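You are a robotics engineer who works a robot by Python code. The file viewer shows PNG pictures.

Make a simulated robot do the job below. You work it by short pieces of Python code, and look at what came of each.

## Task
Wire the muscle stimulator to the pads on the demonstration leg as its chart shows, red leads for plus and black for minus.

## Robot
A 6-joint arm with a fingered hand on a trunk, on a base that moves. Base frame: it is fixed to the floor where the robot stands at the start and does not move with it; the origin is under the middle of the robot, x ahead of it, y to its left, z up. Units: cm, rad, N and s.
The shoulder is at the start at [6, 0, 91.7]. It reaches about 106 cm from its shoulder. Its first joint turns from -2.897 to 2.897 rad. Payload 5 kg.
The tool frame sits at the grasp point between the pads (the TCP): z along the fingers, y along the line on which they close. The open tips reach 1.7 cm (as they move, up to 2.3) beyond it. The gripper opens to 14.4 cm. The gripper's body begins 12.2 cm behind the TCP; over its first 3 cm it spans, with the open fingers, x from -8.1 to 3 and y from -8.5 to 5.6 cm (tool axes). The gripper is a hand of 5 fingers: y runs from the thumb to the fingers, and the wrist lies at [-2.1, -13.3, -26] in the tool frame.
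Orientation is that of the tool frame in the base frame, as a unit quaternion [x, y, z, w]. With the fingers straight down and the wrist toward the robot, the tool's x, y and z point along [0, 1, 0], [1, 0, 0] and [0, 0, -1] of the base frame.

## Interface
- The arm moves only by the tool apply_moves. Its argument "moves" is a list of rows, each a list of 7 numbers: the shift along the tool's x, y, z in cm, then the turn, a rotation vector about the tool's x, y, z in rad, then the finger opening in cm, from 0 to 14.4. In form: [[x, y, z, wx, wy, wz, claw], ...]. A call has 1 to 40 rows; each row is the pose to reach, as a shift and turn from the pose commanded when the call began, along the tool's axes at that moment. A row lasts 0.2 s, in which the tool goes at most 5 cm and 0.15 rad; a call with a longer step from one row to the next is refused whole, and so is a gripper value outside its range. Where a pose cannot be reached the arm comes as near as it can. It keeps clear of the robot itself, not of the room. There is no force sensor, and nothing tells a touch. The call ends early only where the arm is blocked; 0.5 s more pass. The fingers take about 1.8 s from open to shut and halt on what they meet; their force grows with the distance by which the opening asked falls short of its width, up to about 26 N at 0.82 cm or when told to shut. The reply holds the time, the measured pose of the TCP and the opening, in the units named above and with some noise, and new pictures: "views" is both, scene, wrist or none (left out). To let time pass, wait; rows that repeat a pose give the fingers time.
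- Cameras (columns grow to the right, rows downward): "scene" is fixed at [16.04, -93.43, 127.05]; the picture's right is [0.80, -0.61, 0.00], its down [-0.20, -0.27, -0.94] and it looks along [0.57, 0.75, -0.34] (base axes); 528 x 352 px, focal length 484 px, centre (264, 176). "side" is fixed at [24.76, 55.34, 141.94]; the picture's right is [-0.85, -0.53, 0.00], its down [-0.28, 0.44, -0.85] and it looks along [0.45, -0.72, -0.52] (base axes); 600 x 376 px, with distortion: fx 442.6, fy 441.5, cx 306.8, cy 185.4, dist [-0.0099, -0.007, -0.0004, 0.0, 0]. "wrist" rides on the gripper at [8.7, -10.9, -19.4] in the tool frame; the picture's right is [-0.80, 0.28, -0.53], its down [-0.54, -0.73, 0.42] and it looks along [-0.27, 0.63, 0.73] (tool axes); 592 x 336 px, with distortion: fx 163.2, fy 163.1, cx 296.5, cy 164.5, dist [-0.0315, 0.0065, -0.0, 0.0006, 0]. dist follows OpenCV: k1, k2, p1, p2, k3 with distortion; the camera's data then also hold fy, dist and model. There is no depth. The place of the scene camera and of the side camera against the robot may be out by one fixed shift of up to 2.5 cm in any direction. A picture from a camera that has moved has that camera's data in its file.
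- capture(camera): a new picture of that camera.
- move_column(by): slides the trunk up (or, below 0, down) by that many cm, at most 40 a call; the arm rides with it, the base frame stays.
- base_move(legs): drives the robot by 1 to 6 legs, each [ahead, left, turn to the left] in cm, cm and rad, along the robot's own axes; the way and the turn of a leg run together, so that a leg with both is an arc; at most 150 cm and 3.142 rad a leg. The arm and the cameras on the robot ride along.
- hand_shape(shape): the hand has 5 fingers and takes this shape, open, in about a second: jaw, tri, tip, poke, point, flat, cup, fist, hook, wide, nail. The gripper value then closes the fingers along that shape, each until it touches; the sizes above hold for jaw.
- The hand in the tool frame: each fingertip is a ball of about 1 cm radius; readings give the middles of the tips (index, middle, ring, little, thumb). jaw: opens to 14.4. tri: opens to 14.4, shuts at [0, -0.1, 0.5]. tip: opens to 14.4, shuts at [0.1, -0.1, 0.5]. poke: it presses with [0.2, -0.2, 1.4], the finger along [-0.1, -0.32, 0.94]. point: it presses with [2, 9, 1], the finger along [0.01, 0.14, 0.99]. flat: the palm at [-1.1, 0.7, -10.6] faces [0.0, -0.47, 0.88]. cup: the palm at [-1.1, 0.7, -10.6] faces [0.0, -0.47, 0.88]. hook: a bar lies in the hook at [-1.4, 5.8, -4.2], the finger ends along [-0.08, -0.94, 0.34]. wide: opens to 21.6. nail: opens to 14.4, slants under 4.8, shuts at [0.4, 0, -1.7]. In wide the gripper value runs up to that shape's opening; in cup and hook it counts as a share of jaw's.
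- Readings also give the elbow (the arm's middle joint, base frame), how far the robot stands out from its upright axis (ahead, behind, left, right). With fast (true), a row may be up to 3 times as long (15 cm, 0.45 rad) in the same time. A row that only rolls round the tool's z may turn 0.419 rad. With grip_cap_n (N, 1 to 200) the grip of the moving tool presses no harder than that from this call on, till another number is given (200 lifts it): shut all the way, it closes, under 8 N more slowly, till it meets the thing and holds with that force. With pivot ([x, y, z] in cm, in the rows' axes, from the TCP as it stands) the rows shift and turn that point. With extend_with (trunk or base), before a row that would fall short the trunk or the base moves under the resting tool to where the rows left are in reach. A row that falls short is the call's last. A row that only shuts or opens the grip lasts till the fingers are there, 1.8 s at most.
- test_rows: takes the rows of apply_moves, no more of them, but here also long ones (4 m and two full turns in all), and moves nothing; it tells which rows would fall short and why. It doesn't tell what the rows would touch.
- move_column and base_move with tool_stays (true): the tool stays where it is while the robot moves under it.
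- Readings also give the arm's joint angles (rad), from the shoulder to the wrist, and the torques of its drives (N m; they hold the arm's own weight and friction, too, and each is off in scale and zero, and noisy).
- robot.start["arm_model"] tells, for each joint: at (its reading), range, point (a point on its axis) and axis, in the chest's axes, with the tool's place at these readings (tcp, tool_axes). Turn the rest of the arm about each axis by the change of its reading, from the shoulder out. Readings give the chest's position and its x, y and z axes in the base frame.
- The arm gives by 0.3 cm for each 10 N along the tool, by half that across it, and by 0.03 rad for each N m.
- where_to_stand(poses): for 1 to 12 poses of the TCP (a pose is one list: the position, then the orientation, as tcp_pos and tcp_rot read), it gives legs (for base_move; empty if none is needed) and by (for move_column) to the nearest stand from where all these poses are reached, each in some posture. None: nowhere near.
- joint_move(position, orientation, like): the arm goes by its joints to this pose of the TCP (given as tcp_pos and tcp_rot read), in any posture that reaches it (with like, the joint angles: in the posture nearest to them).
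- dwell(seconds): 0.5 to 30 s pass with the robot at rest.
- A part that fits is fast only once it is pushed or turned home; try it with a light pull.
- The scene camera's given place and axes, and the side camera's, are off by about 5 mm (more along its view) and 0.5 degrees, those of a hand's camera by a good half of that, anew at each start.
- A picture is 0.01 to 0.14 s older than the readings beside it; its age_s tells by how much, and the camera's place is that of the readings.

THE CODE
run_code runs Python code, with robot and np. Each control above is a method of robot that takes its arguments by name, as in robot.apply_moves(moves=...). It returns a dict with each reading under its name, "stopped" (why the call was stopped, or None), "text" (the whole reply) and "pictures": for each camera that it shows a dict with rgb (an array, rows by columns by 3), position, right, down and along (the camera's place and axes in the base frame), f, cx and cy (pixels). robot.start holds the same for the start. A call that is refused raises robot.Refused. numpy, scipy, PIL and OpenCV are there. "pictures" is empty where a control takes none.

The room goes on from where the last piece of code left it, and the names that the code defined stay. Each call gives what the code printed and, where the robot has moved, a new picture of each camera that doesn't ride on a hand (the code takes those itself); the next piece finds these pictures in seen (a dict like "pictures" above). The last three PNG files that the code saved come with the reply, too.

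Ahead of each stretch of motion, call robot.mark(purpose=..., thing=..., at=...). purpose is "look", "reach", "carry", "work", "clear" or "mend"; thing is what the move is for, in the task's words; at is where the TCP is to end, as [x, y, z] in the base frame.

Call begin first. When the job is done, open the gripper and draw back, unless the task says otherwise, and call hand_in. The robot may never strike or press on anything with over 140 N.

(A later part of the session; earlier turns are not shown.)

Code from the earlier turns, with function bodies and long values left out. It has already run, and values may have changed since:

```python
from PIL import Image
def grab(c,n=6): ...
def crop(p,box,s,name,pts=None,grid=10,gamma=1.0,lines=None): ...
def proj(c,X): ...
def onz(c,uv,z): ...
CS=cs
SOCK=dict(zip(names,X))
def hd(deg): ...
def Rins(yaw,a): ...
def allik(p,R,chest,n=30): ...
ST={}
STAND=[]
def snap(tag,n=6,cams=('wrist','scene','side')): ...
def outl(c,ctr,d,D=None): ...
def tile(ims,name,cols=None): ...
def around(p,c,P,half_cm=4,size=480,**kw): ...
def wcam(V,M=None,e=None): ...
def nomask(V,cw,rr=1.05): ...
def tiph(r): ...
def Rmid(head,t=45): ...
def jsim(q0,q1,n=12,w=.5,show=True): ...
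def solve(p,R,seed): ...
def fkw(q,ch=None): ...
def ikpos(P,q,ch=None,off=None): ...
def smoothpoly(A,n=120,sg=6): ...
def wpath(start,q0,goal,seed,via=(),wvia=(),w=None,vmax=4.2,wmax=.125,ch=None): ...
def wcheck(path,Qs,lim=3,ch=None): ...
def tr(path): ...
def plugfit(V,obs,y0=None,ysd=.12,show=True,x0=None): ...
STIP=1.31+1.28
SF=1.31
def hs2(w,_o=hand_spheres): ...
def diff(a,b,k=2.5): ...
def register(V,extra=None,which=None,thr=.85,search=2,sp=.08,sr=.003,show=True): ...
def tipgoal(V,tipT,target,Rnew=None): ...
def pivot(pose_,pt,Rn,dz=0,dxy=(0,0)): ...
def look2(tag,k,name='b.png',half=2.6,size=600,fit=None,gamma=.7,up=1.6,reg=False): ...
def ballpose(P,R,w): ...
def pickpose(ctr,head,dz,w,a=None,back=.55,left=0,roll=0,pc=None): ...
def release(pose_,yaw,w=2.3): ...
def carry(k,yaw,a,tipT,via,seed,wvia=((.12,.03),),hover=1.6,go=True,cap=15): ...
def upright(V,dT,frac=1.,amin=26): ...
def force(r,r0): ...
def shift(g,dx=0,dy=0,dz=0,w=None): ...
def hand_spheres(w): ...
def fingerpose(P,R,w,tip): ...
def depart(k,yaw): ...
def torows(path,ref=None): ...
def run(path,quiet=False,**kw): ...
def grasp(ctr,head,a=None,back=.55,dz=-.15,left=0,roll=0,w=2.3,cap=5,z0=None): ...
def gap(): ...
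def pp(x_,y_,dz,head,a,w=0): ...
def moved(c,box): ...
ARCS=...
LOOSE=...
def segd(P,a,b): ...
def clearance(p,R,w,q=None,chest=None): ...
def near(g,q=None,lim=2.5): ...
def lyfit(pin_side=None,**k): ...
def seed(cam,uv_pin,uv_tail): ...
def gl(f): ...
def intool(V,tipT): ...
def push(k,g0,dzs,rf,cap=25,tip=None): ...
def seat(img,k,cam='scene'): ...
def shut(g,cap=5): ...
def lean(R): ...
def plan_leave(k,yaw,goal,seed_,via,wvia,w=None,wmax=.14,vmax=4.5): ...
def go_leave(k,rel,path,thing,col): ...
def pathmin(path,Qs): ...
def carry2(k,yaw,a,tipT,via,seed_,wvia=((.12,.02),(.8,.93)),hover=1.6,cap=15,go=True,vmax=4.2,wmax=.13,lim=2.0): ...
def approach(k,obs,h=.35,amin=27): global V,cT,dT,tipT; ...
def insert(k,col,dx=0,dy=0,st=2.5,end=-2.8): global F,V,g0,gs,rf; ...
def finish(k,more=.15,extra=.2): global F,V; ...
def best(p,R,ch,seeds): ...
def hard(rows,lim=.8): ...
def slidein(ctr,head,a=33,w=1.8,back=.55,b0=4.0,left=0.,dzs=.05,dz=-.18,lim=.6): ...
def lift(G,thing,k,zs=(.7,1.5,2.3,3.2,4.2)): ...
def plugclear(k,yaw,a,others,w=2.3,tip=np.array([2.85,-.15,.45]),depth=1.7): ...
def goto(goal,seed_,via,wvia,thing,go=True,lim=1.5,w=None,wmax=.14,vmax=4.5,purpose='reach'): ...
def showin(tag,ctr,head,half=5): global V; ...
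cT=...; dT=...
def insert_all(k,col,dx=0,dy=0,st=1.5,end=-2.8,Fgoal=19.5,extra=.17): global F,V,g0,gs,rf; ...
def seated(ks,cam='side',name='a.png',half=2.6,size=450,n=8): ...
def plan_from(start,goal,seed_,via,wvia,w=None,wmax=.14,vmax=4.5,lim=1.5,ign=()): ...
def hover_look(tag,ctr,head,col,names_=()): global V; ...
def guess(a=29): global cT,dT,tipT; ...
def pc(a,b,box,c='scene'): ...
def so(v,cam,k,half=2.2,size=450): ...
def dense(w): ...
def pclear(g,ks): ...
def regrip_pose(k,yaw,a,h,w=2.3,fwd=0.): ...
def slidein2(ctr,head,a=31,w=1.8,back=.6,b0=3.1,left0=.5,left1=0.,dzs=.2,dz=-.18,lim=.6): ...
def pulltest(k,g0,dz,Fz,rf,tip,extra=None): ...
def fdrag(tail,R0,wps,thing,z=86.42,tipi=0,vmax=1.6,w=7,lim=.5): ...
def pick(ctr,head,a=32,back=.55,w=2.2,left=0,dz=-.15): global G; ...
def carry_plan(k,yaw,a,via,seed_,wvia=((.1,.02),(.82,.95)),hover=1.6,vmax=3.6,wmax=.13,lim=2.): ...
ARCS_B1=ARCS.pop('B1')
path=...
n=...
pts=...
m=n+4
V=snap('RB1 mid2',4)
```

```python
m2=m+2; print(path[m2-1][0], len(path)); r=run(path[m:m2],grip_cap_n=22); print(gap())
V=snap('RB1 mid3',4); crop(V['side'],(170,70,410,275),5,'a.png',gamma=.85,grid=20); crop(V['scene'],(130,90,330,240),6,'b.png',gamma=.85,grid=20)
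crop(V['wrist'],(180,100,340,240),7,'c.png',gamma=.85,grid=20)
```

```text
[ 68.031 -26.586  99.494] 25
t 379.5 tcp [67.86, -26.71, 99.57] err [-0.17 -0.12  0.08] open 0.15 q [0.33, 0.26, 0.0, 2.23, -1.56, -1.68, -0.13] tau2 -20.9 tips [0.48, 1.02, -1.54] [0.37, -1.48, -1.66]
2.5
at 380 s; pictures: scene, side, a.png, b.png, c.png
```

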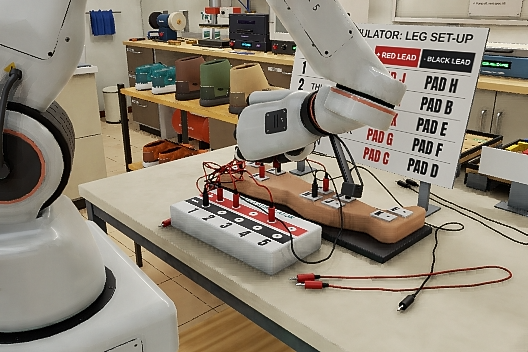

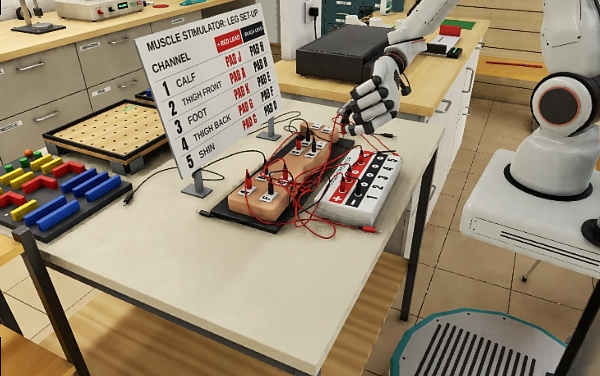

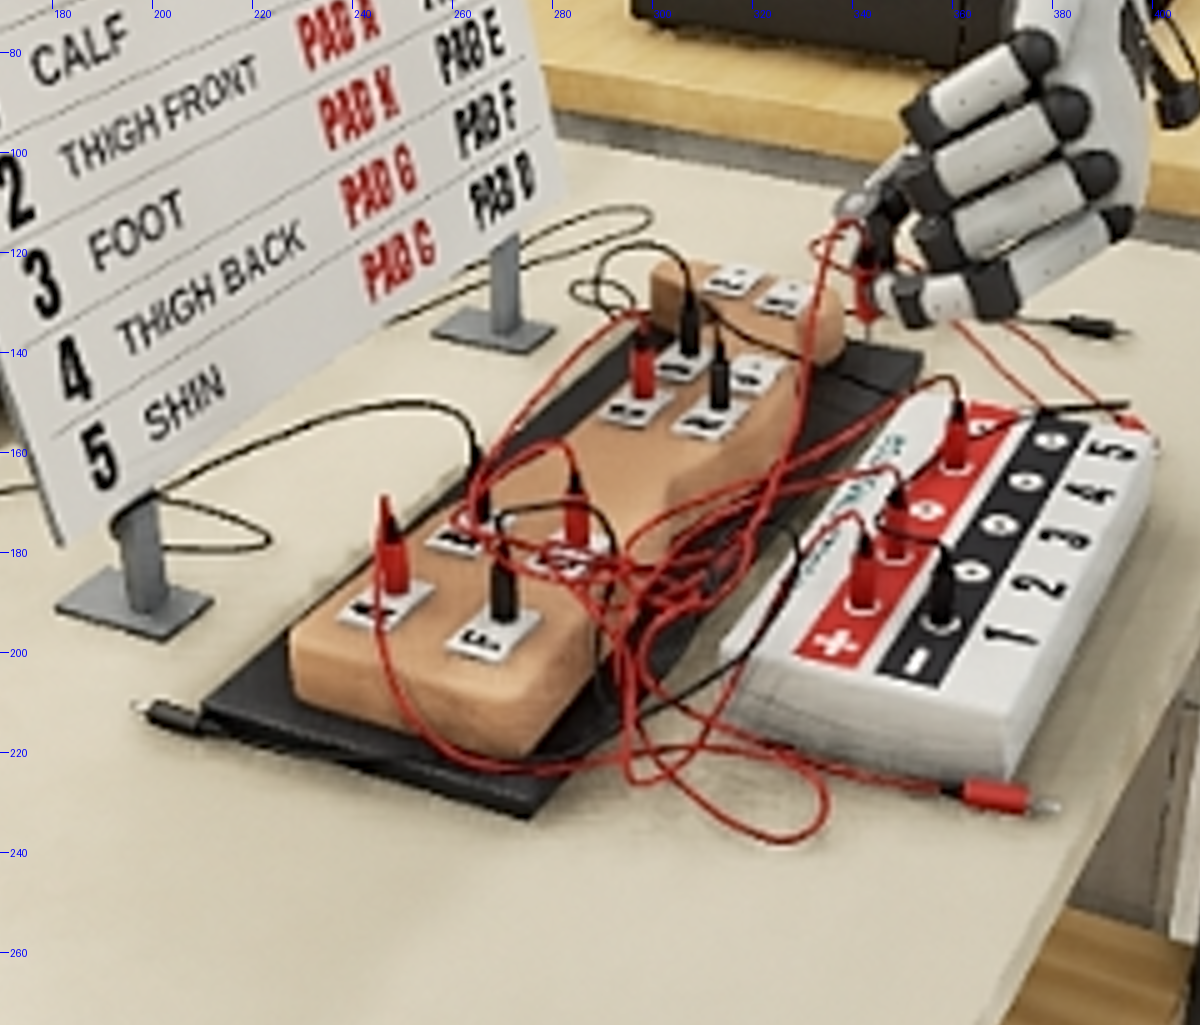

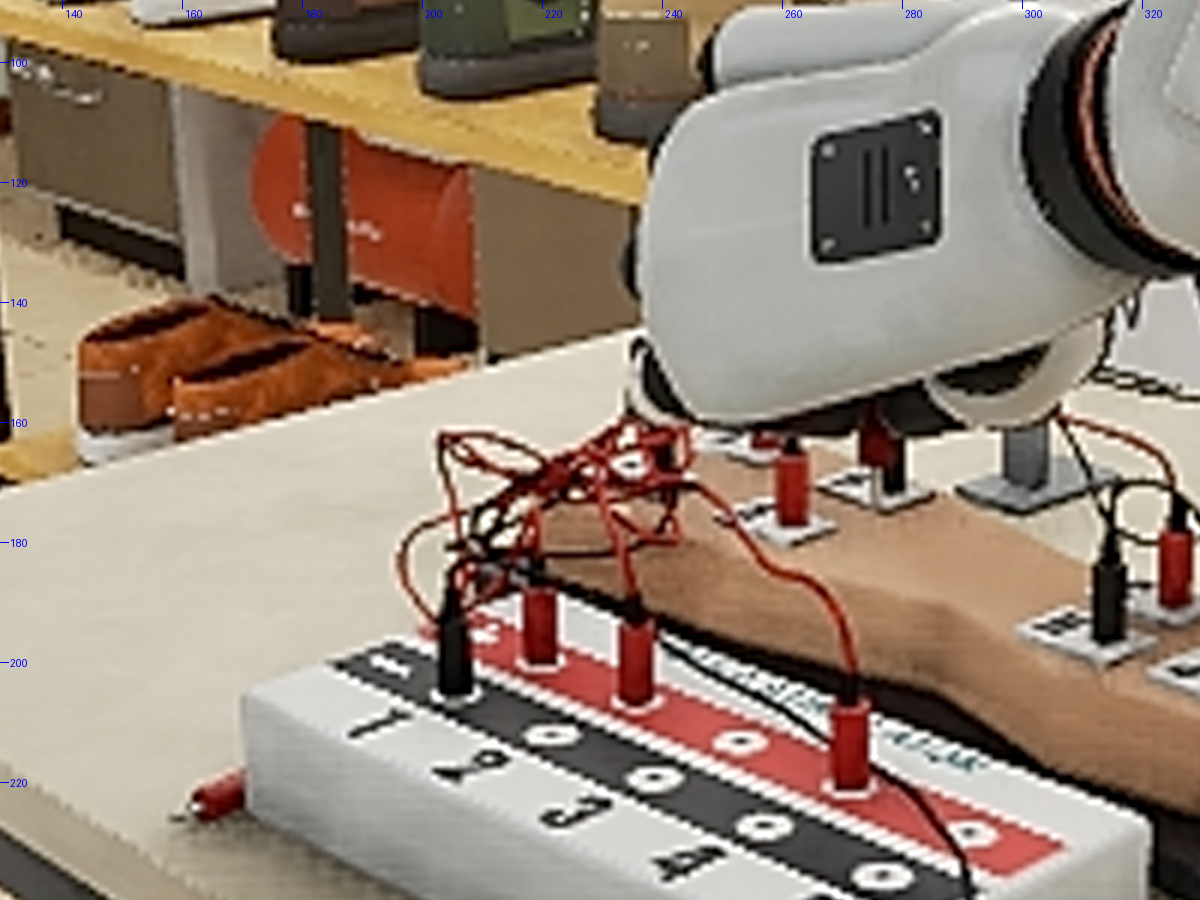

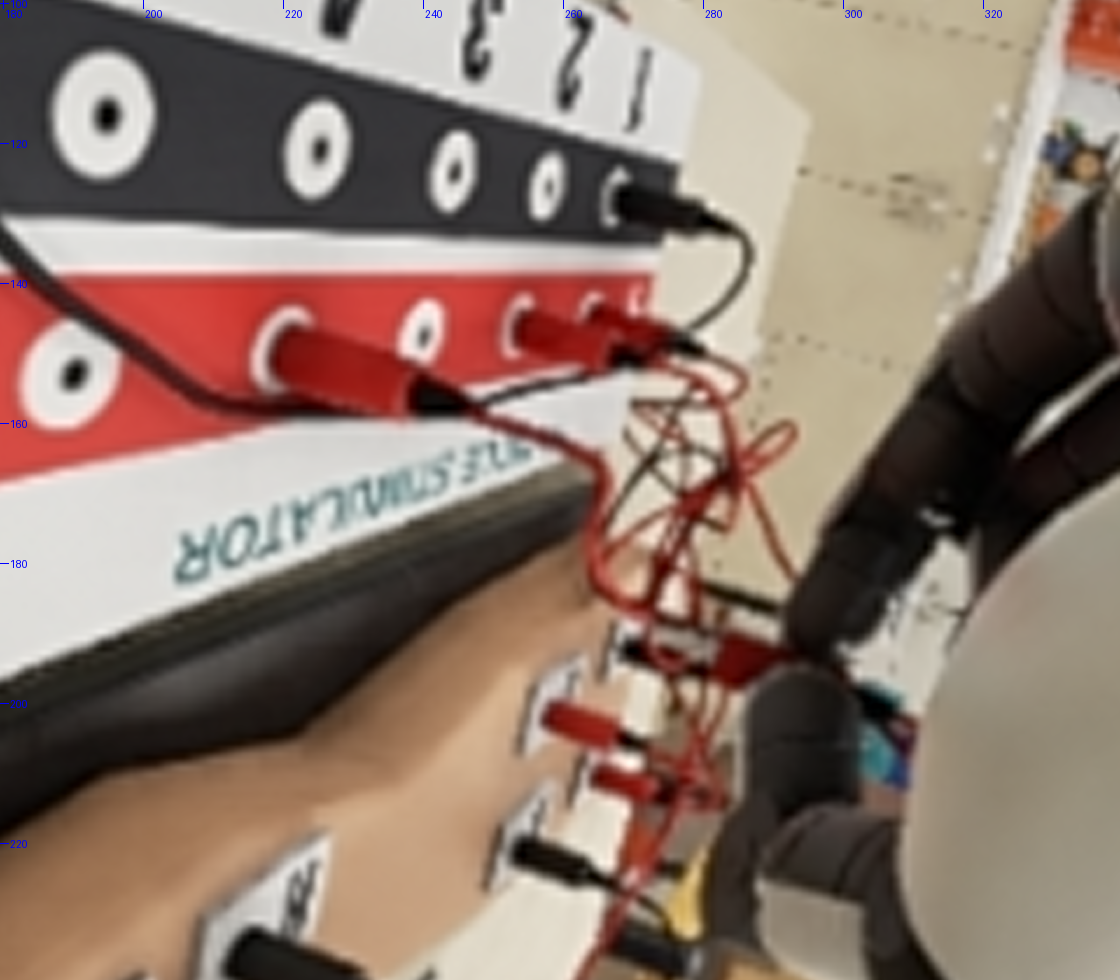

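```python
r=run(path[m2:],grip_cap_n=22); print(gap())
V=look2('R5 hover','R5',fit=(cT,dT),up=1.9,half=3,reg=True)
crop(V['side'],(200,100,410,255),6,'a.png',gamma=.85,grid=20)
```

```text
t 381.4 tcp [65.17, -34.52, 93.65] err [ 0.   -0.09 -0.14] open 0.17 q [0.52, 0.46, 0.0, 2.14, -1.7, -1.79, -0.22] tau2 -23.0 tips [0.48, 1.02, -1.54] [0.42, -1.49, -1.77]
2.51
e [-0.128  0.051  0.06   0.     0.001 -0.002] {'R3': [-0.2, 0.4], 'R5': [0.2, -0.3], 'B2': [0.0, -0.0], 'B3': [0.1, -0.1], 'B4': [0.0, 0.0], 'B5': [-0.1, 0.0]}
tip - socket by last fit [-0.127 -0.046  1.522]
at 381 s; pictures: scene, side, b.png, a.png
```

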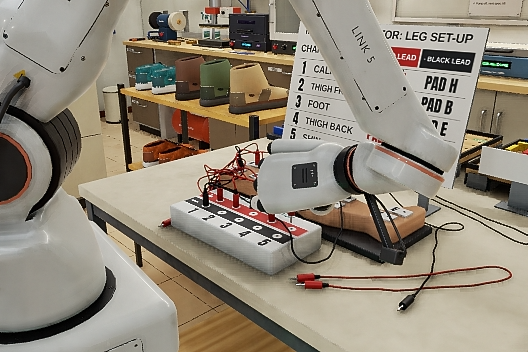

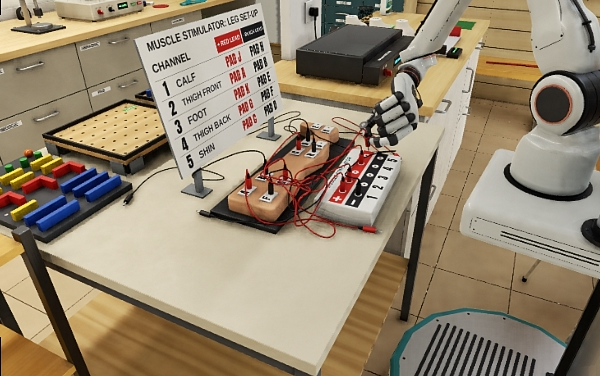

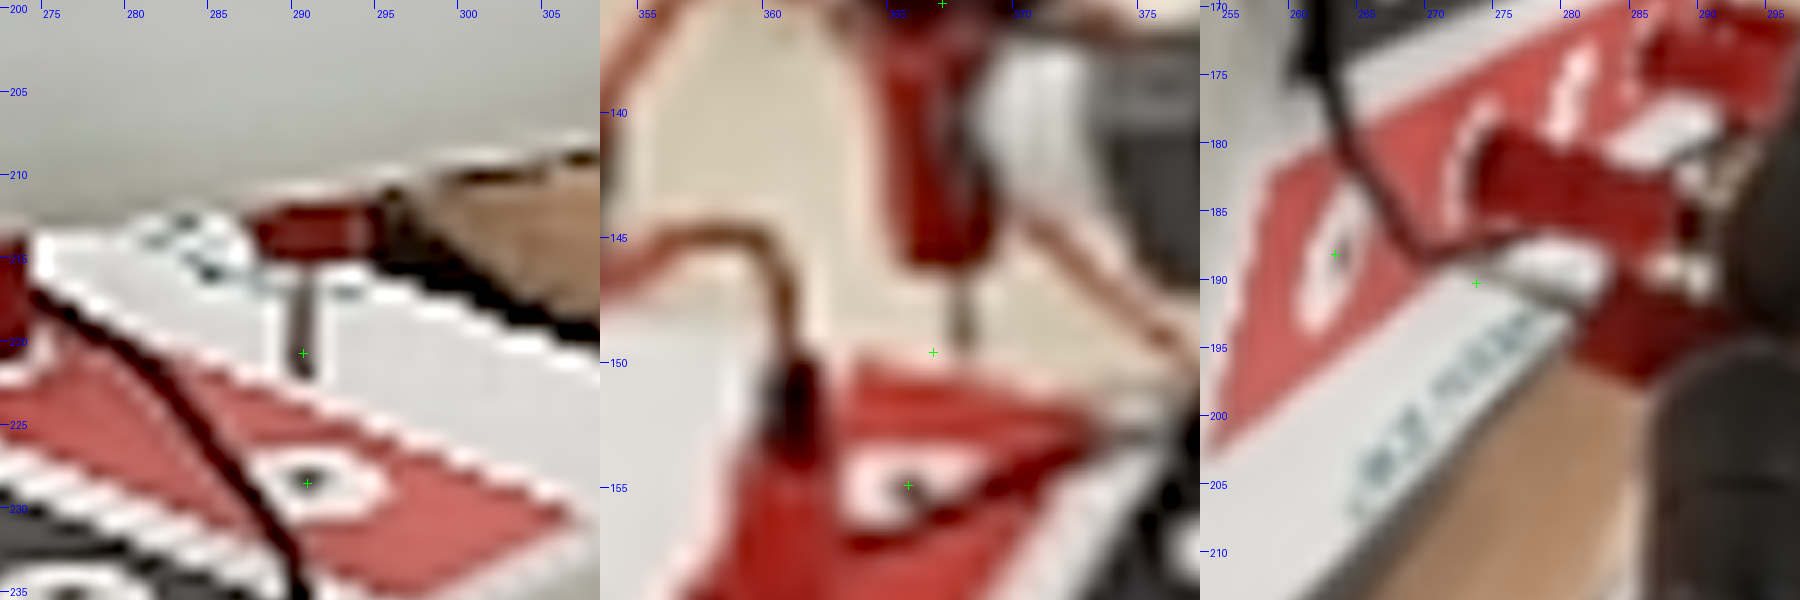

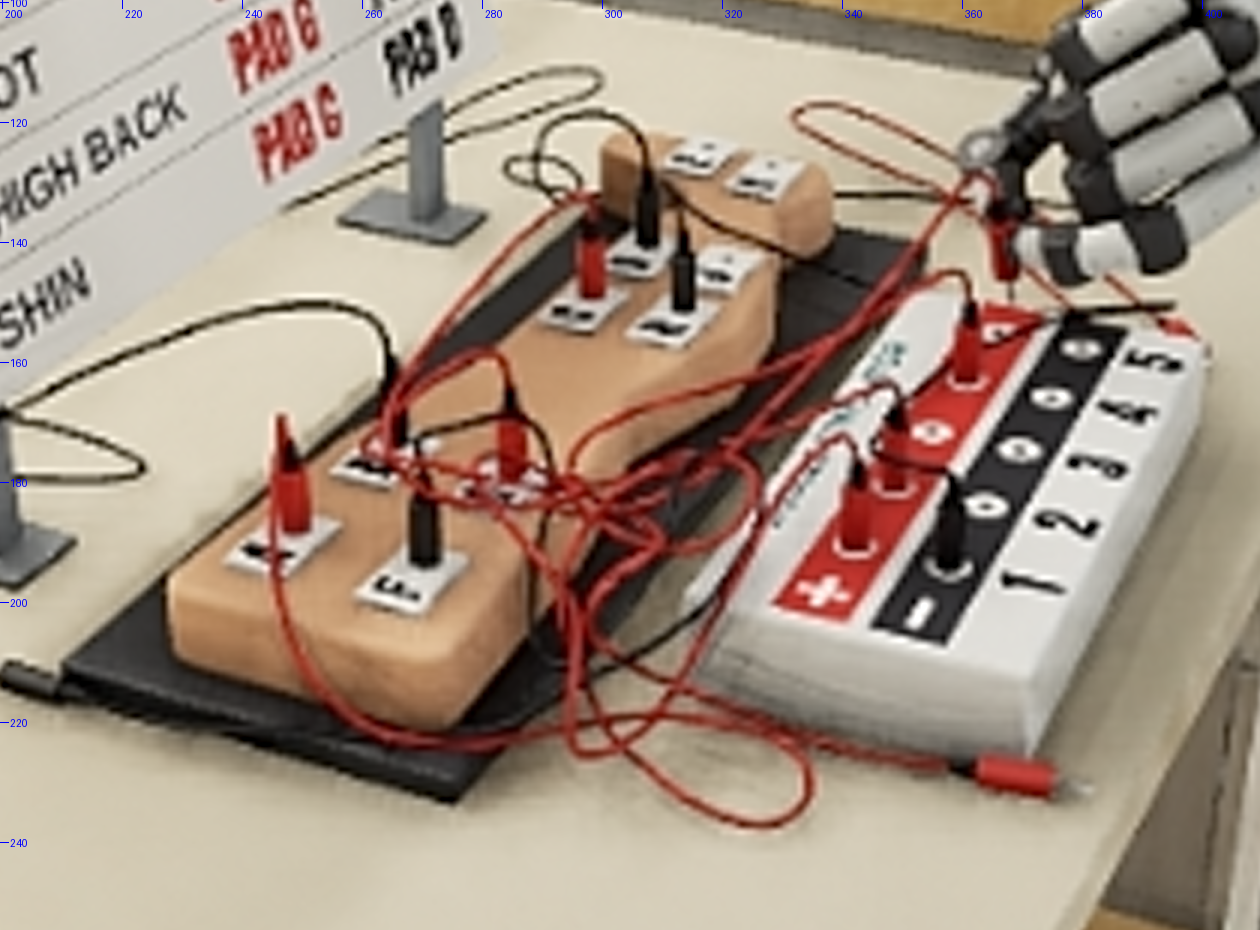

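```python
cw=wcam(V)
obs=[('scene',STIP,(290.6,222.2),.3),('scene',SF,(290.9,214.9),.3),('side',STIP,(368.0,150.0),.4),('side',SF,(367.5,145.6),.3),('wrist',STIP,(272.2,189.2),.7),('wrist',SF,(282.3,192.9),.5),('side',0,(366.6,140.3),.6)]
plugfit(V,obs)
# cord near R5
def curve(cam,uvs,n=200):
    uvs=np.array(uvs,float); t=np.linspace(0,len(uvs)-1,n); return np.c_[np.interp(t,range(len(uvs)),uvs[:,0]),np.interp(t,range(len(uvs)),uvs[:,1])]
cs=curve(None,[(275,217.3),(279,219.7),(283,223.5),(286.3,227.7),(289.5,232),(290.7,235)])
cwv=curve(None,[(262.2,170),(262.7,177),(264.5,182),(268,186.5),(269.8,188.5),(275,187.3)])
for u in cs[::25]:
    zs=np.linspace(89.5,92.5,61); P=np.array([onz(CS['scene'],u,z) for z in zs]); d=np.array([np.linalg.norm(cwv-proj(cw,p),axis=1).min() for p in P]); i=d.argmin(); print(u.round(1),(P[i]-SOCK['R5']).round(2),d[i].round(2))
```

```text
centre [ 0.713 -0.223 -0.736] a 20.3 side 2.1 tip tool [ 3.141 -0.126  0.161] res [ 0.1  0.2  0.2 -0.3  0.3 -0.5 -0.2 -0.2 -0.3 -0.4  1.1 -0.5 -1.5 -0.8  0.5  0.9] 
  world tip [ 64.259 -35.683  90.914] dir [-0.133 -0.113 -0.985]
[275.  217.3] [0.19 4.65 0.34] 0.08
[277.5 218.8] [0.22 3.97 0.29] 0.04
[280.  220.7] [0.29 3.35 0.14] 0.06
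[282.5 223.1] [0.1  2.41 0.09] 0.1
[284.7 225.7] [-0.25  1.39  0.09] 0.04
[286.8 228.3] [-0.63  0.38  0.09] 0.08
[288.8 231. ] [-1.01 -0.62  0.09] 0.14
[290.  233.2] [-1.37 -1.36  0.09] 0.11
at 381 s; pictures: none, as the robot has not moved
```

```python
approach('R5',obs,amin=24)
```

```text
centre [ 0.713 -0.223 -0.736] a 20.3 side 2.1 tip tool [ 3.141 -0.126  0.161] res [ 0.1  0.2  0.2 -0.3  0.3 -0.5 -0.2 -0.2 -0.3 -0.4  1.1 -0.5 -1.5 -0.8  0.5  0.9] 
  world tip [ 64.259 -35.683  90.914] dir [-0.133 -0.113 -0.985]
hand lean 24.0, roll -2.0
{'stim': (0.8, 0), 'plugR4': (2.0, 0)}
t 382.4 tcp [65.08, -34.47, 92.79] err [-0.15 -0.13 -0.08] open 0.17 q [0.55, 0.51, 0.0, 2.15, -1.66, -1.8, -0.38] tau2 -23.7 tips [0.48, 1.02, -1.54] [0.42, -1.49, -1.77]
e [0.079 0.009 0.118 0.001 0.    0.001] {'B3': [0.1, -0.1], 'B4': [0.0, 0.1], 'B5': [-0.0, 0.1]}
tip - socket by last fit [ 0.061 -0.085  0.47 ]
at 383 s; pictures: scene, side, b.png
```

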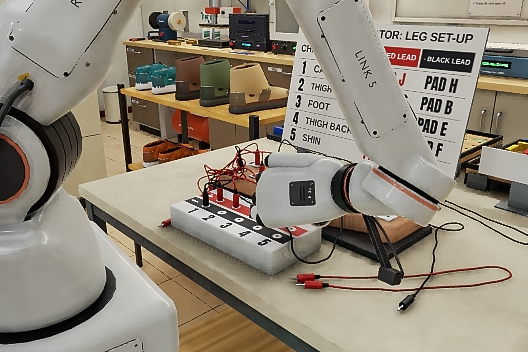

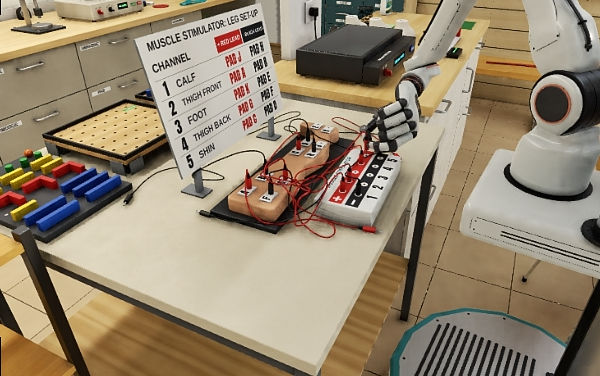

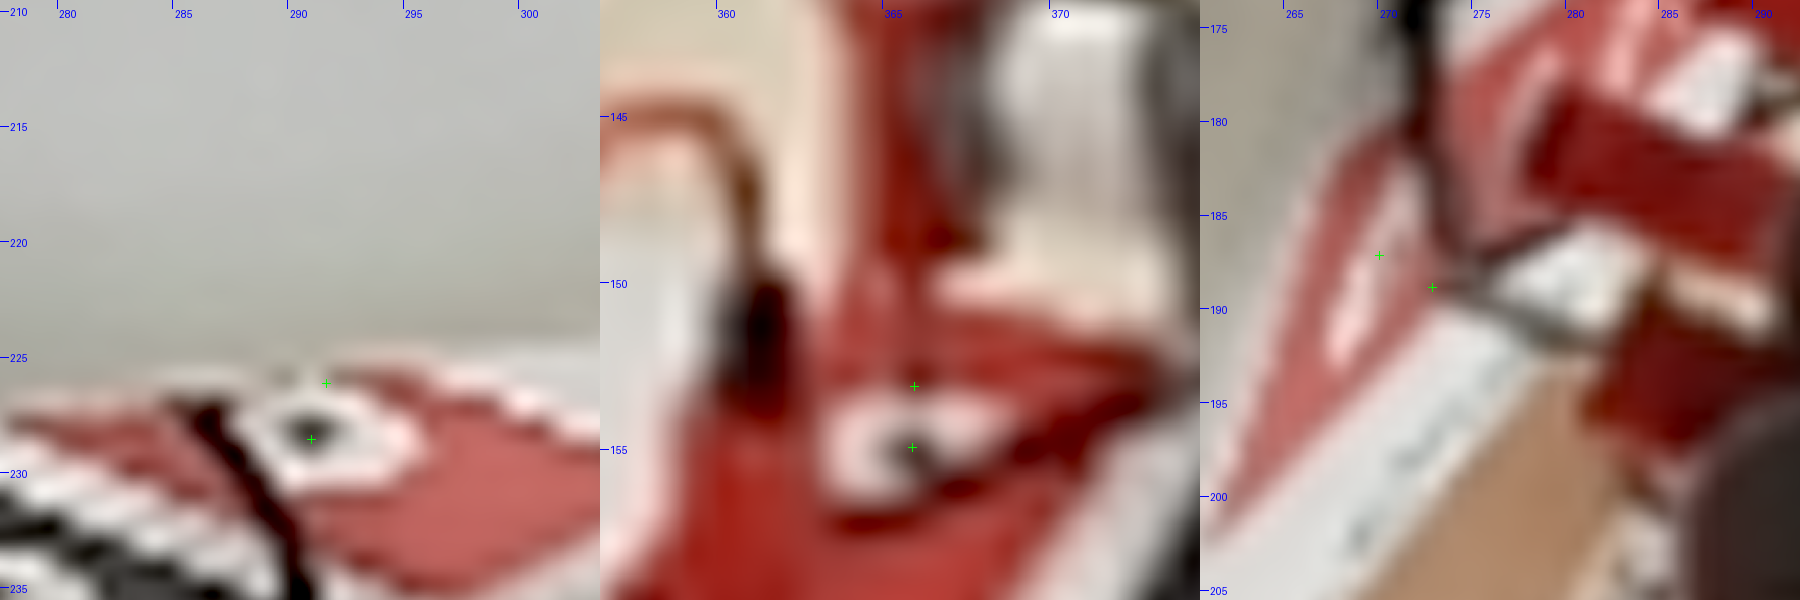

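```python
print(insert_all('R5','red',dx=-.03,dy=.05,st=2.5,end=-2.75))
```

```text
lean of plug 3.8 deg
first F [ 0.1 -0.4  3.6] [-0.02 -0.06 -0.39]
dz -2.75 F [ 1.  -0.1 11.6] tip-sock [-0.22 -0.32 -2.07] tiph-sock [1.02 1.34] gap 2.50
dz -3.10 F [ 0.6 -0.  22.3] tip-sock [-0.17 -0.26 -2.1 ] tiph-sock [0.99 1.39] gap 2.46
pull F [ 1.1 -1.1 -7.5] tip-sock [-0.1  -0.22 -1.86] gap 2.48
True
at 386 s; pictures: scene, side, b.png
```

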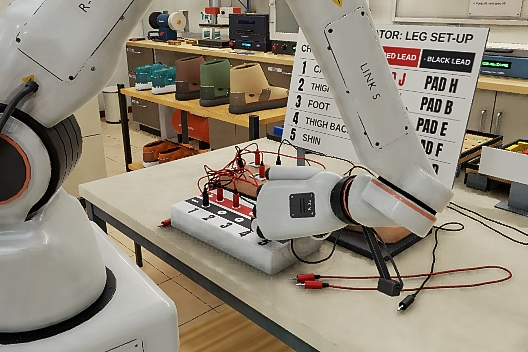

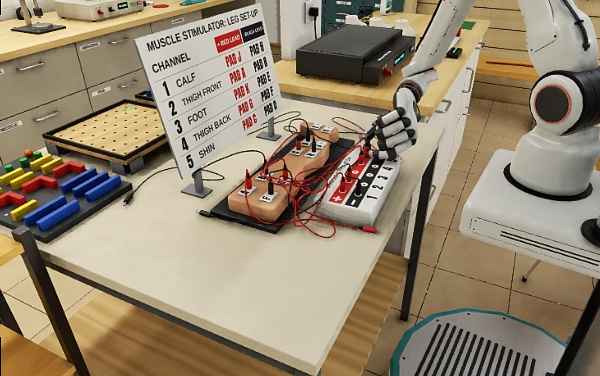

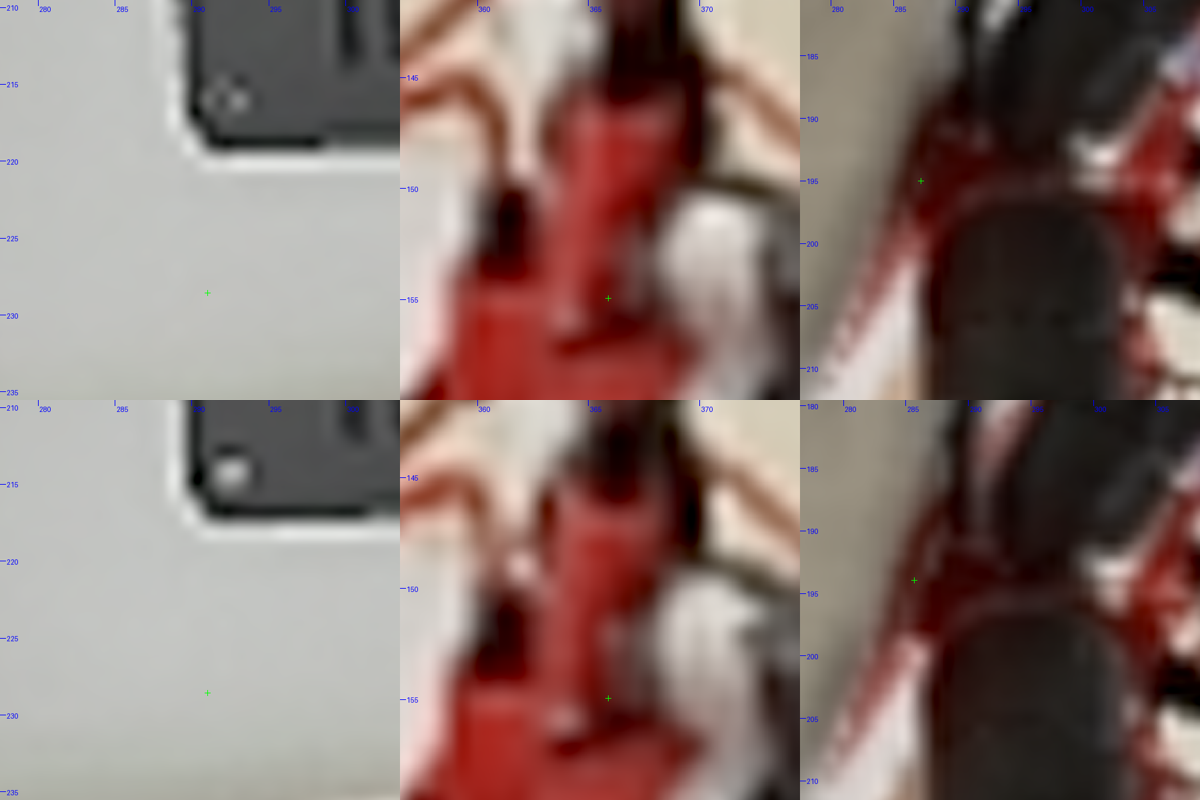

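```python
S=seated(['R1','R2','R4','R5'],'side',name='a.png',n=12); C_=grab('scene',10)
def prof(P,cam,k,zs=np.arange(0,3.6,.1)):
    c=CS[cam]; from scipy.ndimage import map_coordinates as mc
    uv=proj(c,np.array([SOCK[k]+[0,0,z] for z in zs])); return mc(P['img'][...,0].astype(float),[uv[:,1],uv[:,0]],order=1)
zs=np.arange(1.0,3.4,.1)
for k in ['R1','R2','R4','R5']: print(k,prof(S,'side',k,zs).round(0).astype(int).tolist())
tile([around(S,CS['side'],np.array([55,-10,85.5]),8,700,gamma=.8,grid=5),around(C_,CS['scene'],np.array([61,-46,85.5]),7,700,gamma=.8,grid=5)],'b.png')
```

```text
R1 [127, 131, 134, 137, 139, 140, 141, 142, 140, 138, 136, 132, 128, 106, 83, 63, 47, 31, 27, 24, 21, 21, 20, 27]
R2 [65, 70, 75, 83, 91, 100, 106, 112, 116, 116, 116, 112, 107, 100, 79, 57, 43, 37, 30, 29, 28, 28, 30, 33]
R4 [130, 133, 136, 138, 141, 142, 144, 145, 145, 145, 146, 148, 147, 117, 88, 64, 51, 38, 32, 29, 27, 29, 32, 38]
R5 [87, 80, 81, 84, 87, 93, 99, 104, 108, 111, 114, 116, 118, 105, 80, 56, 43, 32, 22, 18, 14, 11, 11, 11]
at 386 s; pictures: a.png, b.png
```

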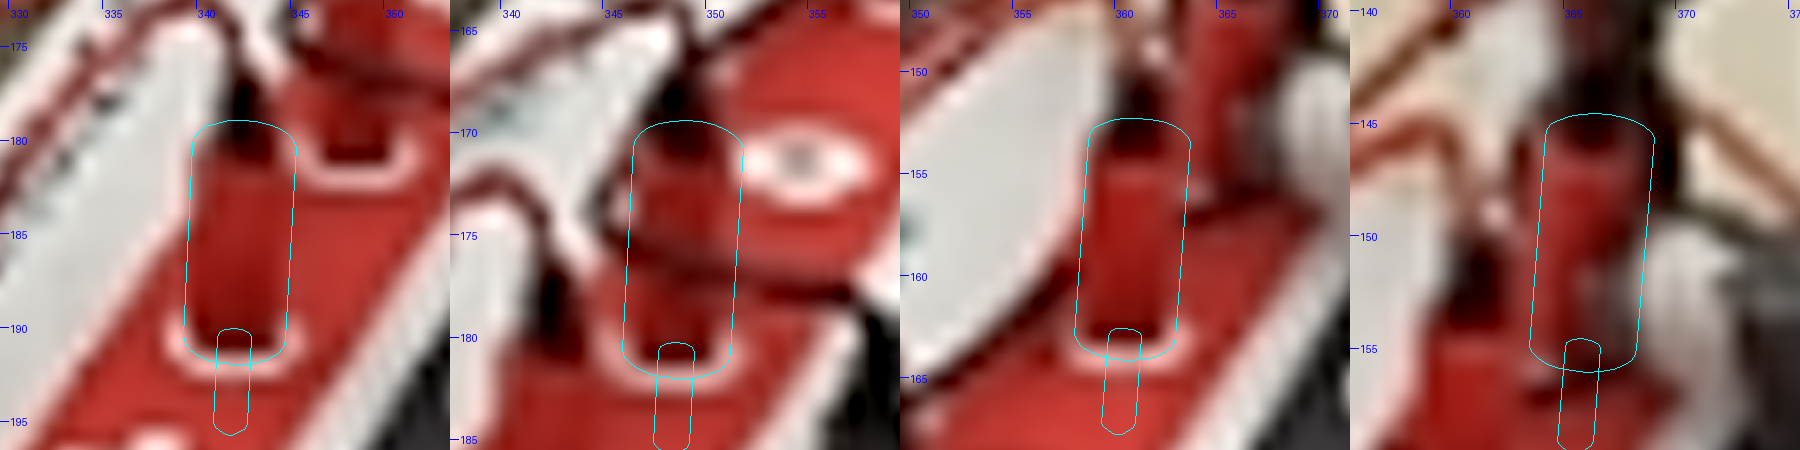

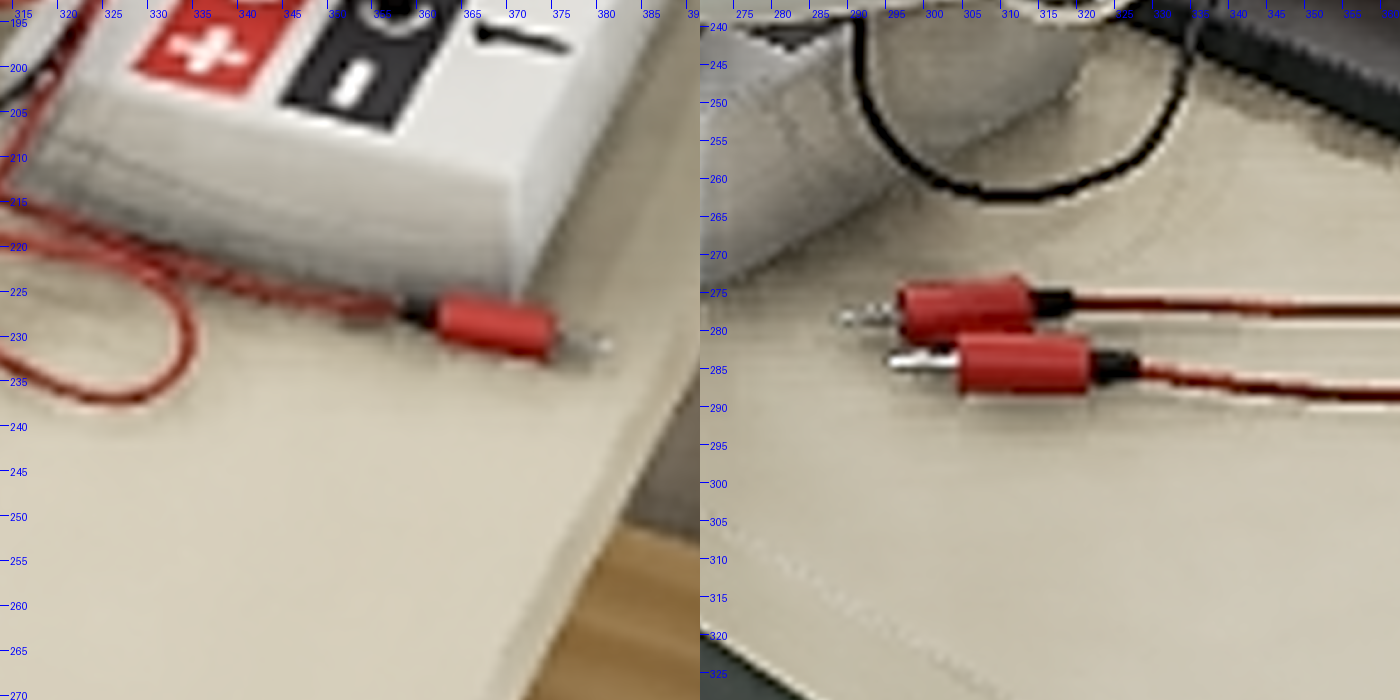

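```python
STAND.append('R5'); ARCS['B1']=ARCS_B1
for nm,pin,tail in (('RE1',(289,278.8),(319.5,276.2)),('RE2',(295.5,284),(328.3,284.8))):
    xy,h=seed(CS['scene'],pin,tail); print(nm,xy,h,np.linalg.norm(onz(CS['scene'],np.array(pin,float),85.5)-onz(CS['scene'],np.array(tail,float),85.45)))
    LOOSE[nm]=([*xy,85.5],h)
ls=sum([list(outl(CS['scene'],np.array(LOOSE[n_][0]),hd(LOOSE[n_][1]))) for n_ in ('RE1','RE2')],[])
tile([around(C_,CS['scene'],np.array([61,-46,85.5]),5,700,gamma=.8,grid=5,lines=ls),around(V['wrist'],wcam(V),np.array([61,-46,85.5]),7,700,gamma=.8,grid=5,lines=sum([list(outl(wcam(V),np.array(LOOSE[n_][0]),hd(LOOSE[n_][1]))) for n_ in ('RE1','RE2')],[]))],'b.png')
Image.fromarray(np.clip(V['wrist']['img'],0,255).astype(np.uint8)).resize((1776,1008),Image.BICUBIC).save('a.png')
c,h=LOOSE['RE2']
for dh in (-10,0,10,20):
    gp=pickpose(c,h+dh,-.15,1.8,a=31); print(dh,near(gp,None,2.5))
```

```text
RE1 [ 60.656 -43.647] 152.45814206341592 4.87801937596128
RE2 [ 60.223 -45.8  ] 141.02306391028952 4.969519983721386
-10 {'arcB1': (-0.1, 3), 'RE1': (-0.7, 0), 'RE2': (0.3, 0)}
0 {'arcH': (1.8, 21), 'arcB1': (-0.2, 3), 'RE1': (-1.0, 0), 'RE2': (0.4, 6)}
10 {'arcH': (0.2, 21), 'arcB1': (-0.9, 3), 'RE1': (-1.0, 0), 'RE2': (0.3, 6)}
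20 {'stim': (2.0, 3), 'plate': (2.4, 14), 'leg': (2.3, 21), 'arcH': (-0.8, 21), 'arcB1': (-0.8, 21), 'RE1': (-1.0, 0), 'RE2': (0.1, 6)}
at 386 s; pictures: b.png, a.png
```

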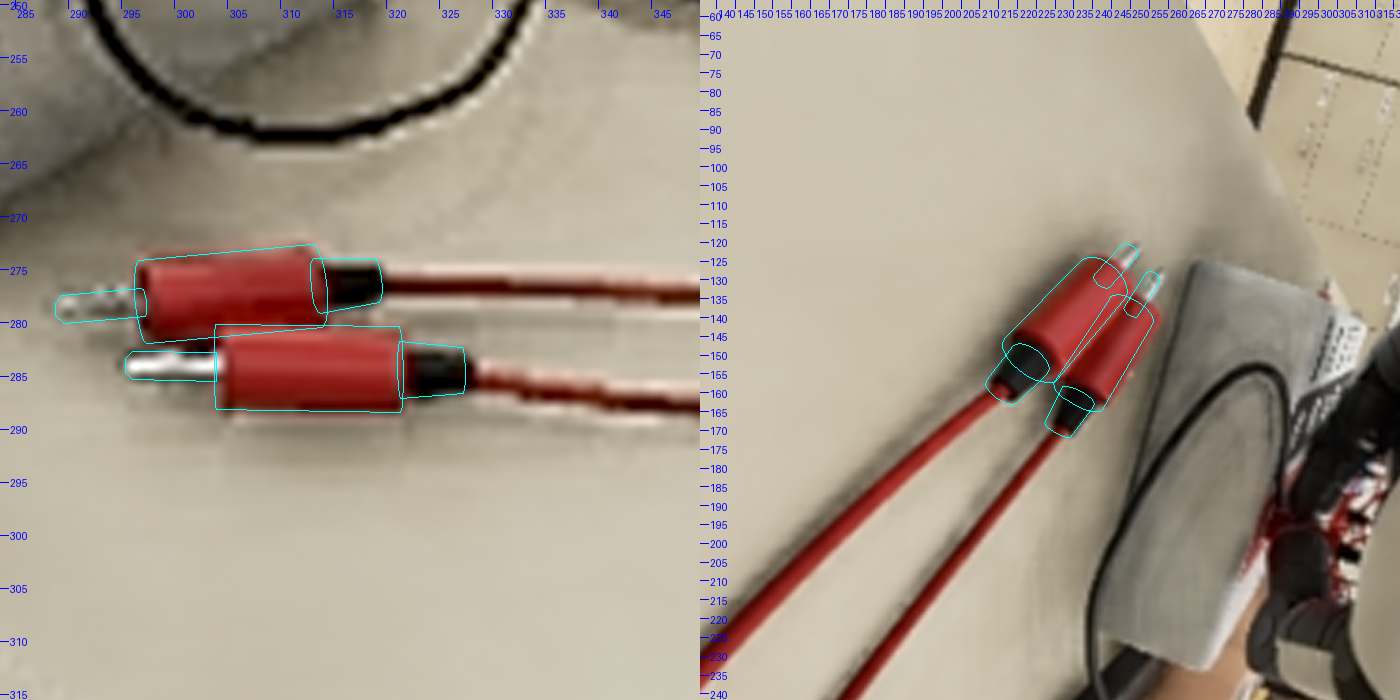

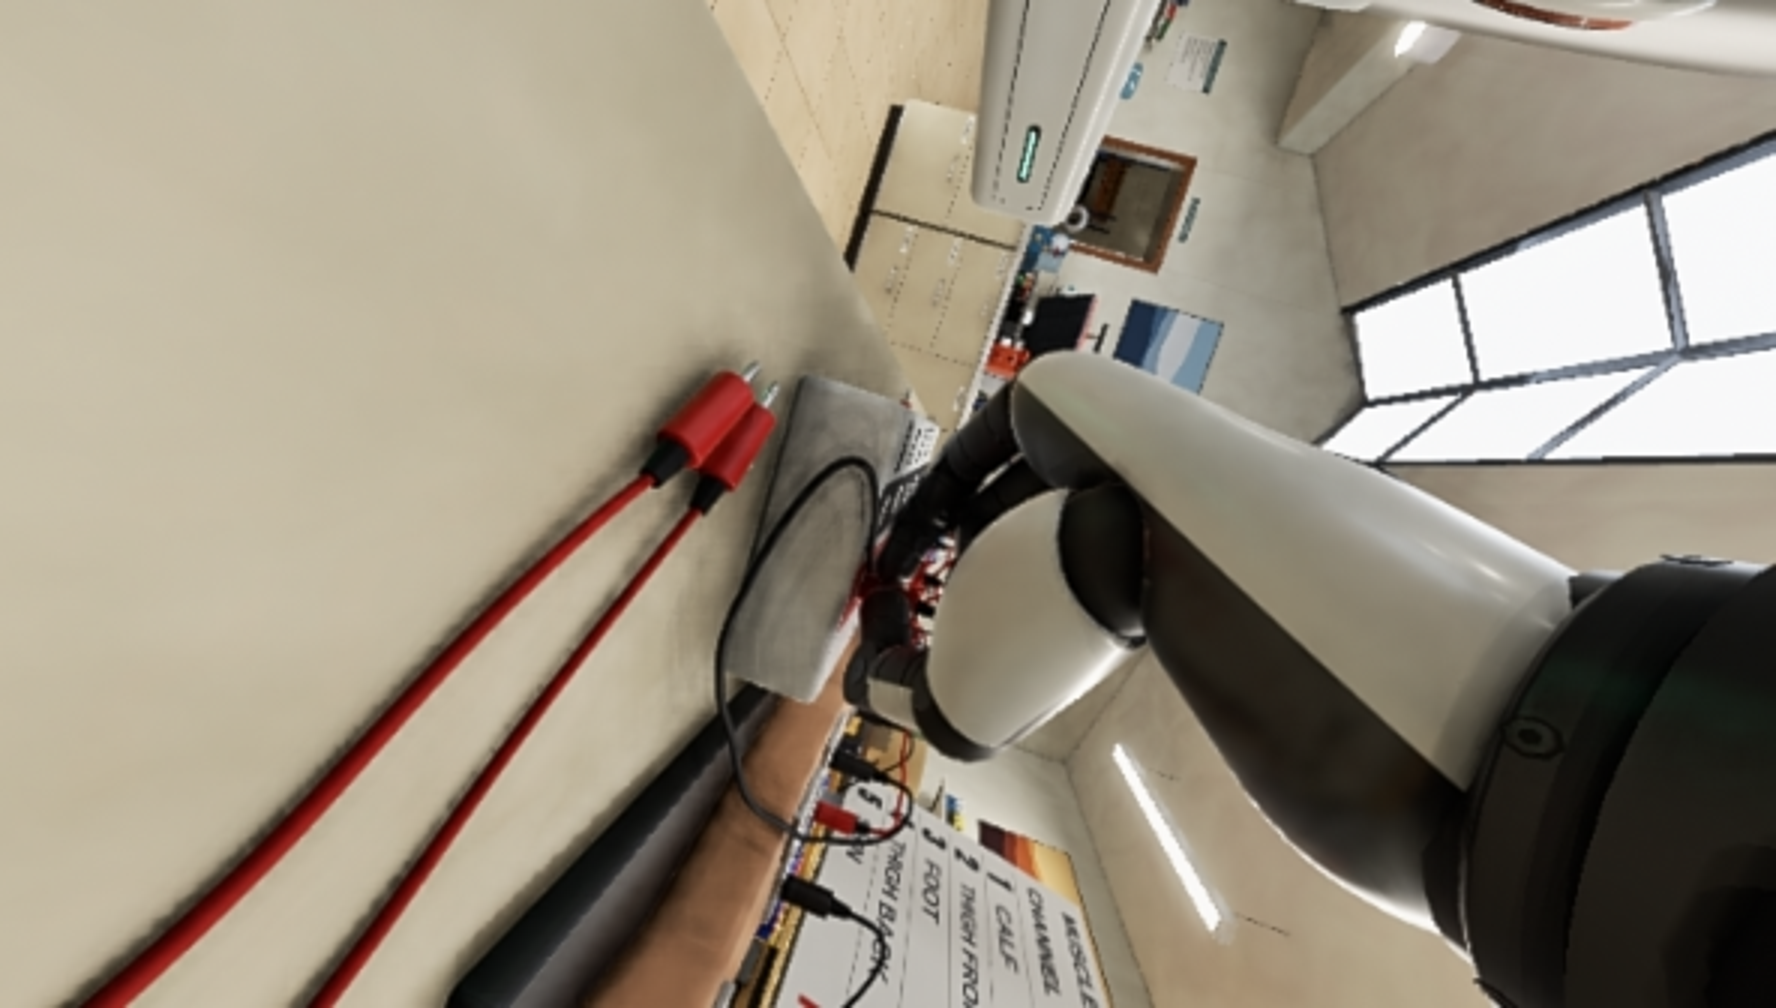

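```python
ctr=np.array(LOOSE['RE2'][0]); head=143
goal=pickpose(ctr,head,2.6,1.8,a=31,back=3.7,left=.5)
for q in allik(goal[0],goal[1],ST['chest']): print('pick',np.round(q,2))
for yaw in (80,85,90):
    Ri=Rins(yaw,30); p=SOCK['R3']+[0,0,1.6]-Ri@np.array([2.85,-.15,.45])
    for q in allik(p,Ri,ST['chest']): print('R3',yaw,np.round(q,2))
print(ST['q'])
# cords behind the plugs
for nm,uv in (('RE1',[(320,276.2),(330,276.8),(340,277.3),(349,277.5)]),('RE2',[(329,285),(335,286.2),(342,287.3),(349,287.8)])):
    P=np.array([onz(CS['scene'],np.array(u,float),z) for u,z in zip(uv,(85.45,85.3,85.15,85.05))])-ctr
    print(nm,np.c_[P@hd(head),P@hd(head+90)].round(2).tolist())
```

```text
pick [ 0.62  0.61  0.    1.87  0.26  1.51 -2.22]
pick [ 0.62  0.61  0.    1.87 -2.   -1.51  1.8 ]
R3 80 [0.22 0.56 0.   1.95 0.07 1.98 1.69]
R3 80 [ 0.22  0.56  0.    1.95 -1.76 -1.98 -0.14]
R3 85 [ 0.2   0.59  0.    1.89 -0.01  2.05  1.65]
R3 85 [ 0.19  0.59  0.    1.89 -1.78 -2.05 -0.12]
R3 90 [ 0.17  0.63  0.    1.83 -0.1   2.11  1.59]
R3 90 [ 0.17  0.63  0.    1.83 -1.79 -2.11 -0.1 ]
[ 0.538  0.55   0.     2.142 -1.698 -1.737 -0.396]
RE1 [[-1.38, -2.36], [-2.96, -2.41], [-4.55, -2.5], [-5.98, -2.59]]
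RE2 [[-2.48, 0.14], [-3.38, 0.24], [-4.44, 0.31], [-5.5, 0.3]]
at 386 s; pictures: none, as the robot has not moved
```

```python
ARCS['R5']=[(64.6,-35.4,93),(64.8,-34,94.8),(65,-24,93.5),(66,-12,92)]
rel=[ST['neutral']]+release(ST['neutral'],52)
path=plan_from(rel[-1],goal,[0.62,0.61,0,1.87,-2.,-1.51,1.8],[(.15,(62.5,-39.5,96)),(.45,(62,-45,99.5)),(.8,(62.5,-48,95))],((.12,.02),(.88,.97)),ign=('arcB1','arcR5'))
if path and tr(rel+path):
    r=go_leave('R5',rel,path,'plug of the spare red lead','red')
    hover_look('RE2 hover',ctr,141,'r')
```

```text
rows 18 margin [2.23 1.45 0.36 0.86 1.09 1.2 ] q6 [-1.77 -1.51] qend [ 0.62  0.61  0.    1.87 -2.   -1.51  1.8 ]
  near: {'table': (2.74, 0, 17), 'stim': (2.97, 0, 0), 'plugR5': (2.21, 0, 0), 'arcH': (-0.29, 19, 16), 'arcB1': (-0.66, 1, 17), 'arcR5': (2.58, 0, 0), 'RE1': (3.12, 0, 17), 'RE2': (2.71, 0, 17)}
every row is in reach
gap 4.46
t 392.7 tcp [62.45, -48.04, 87.27] err [-0.03  0.01 -0.  ] open 1.92 q [0.62, 0.61, 0.0, 1.87, -2.0, -1.51, 1.8] tau2 -28.7 tips [0.48, 2.07, -1.46] [0.34, -2.07, -1.71]
wrist fit (array([ 60.312, -45.896,  85.509]), np.float64(133.96902864229077), np.float64(0.33553975507761513))
at 393 s; pictures: scene, side, b.png
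```

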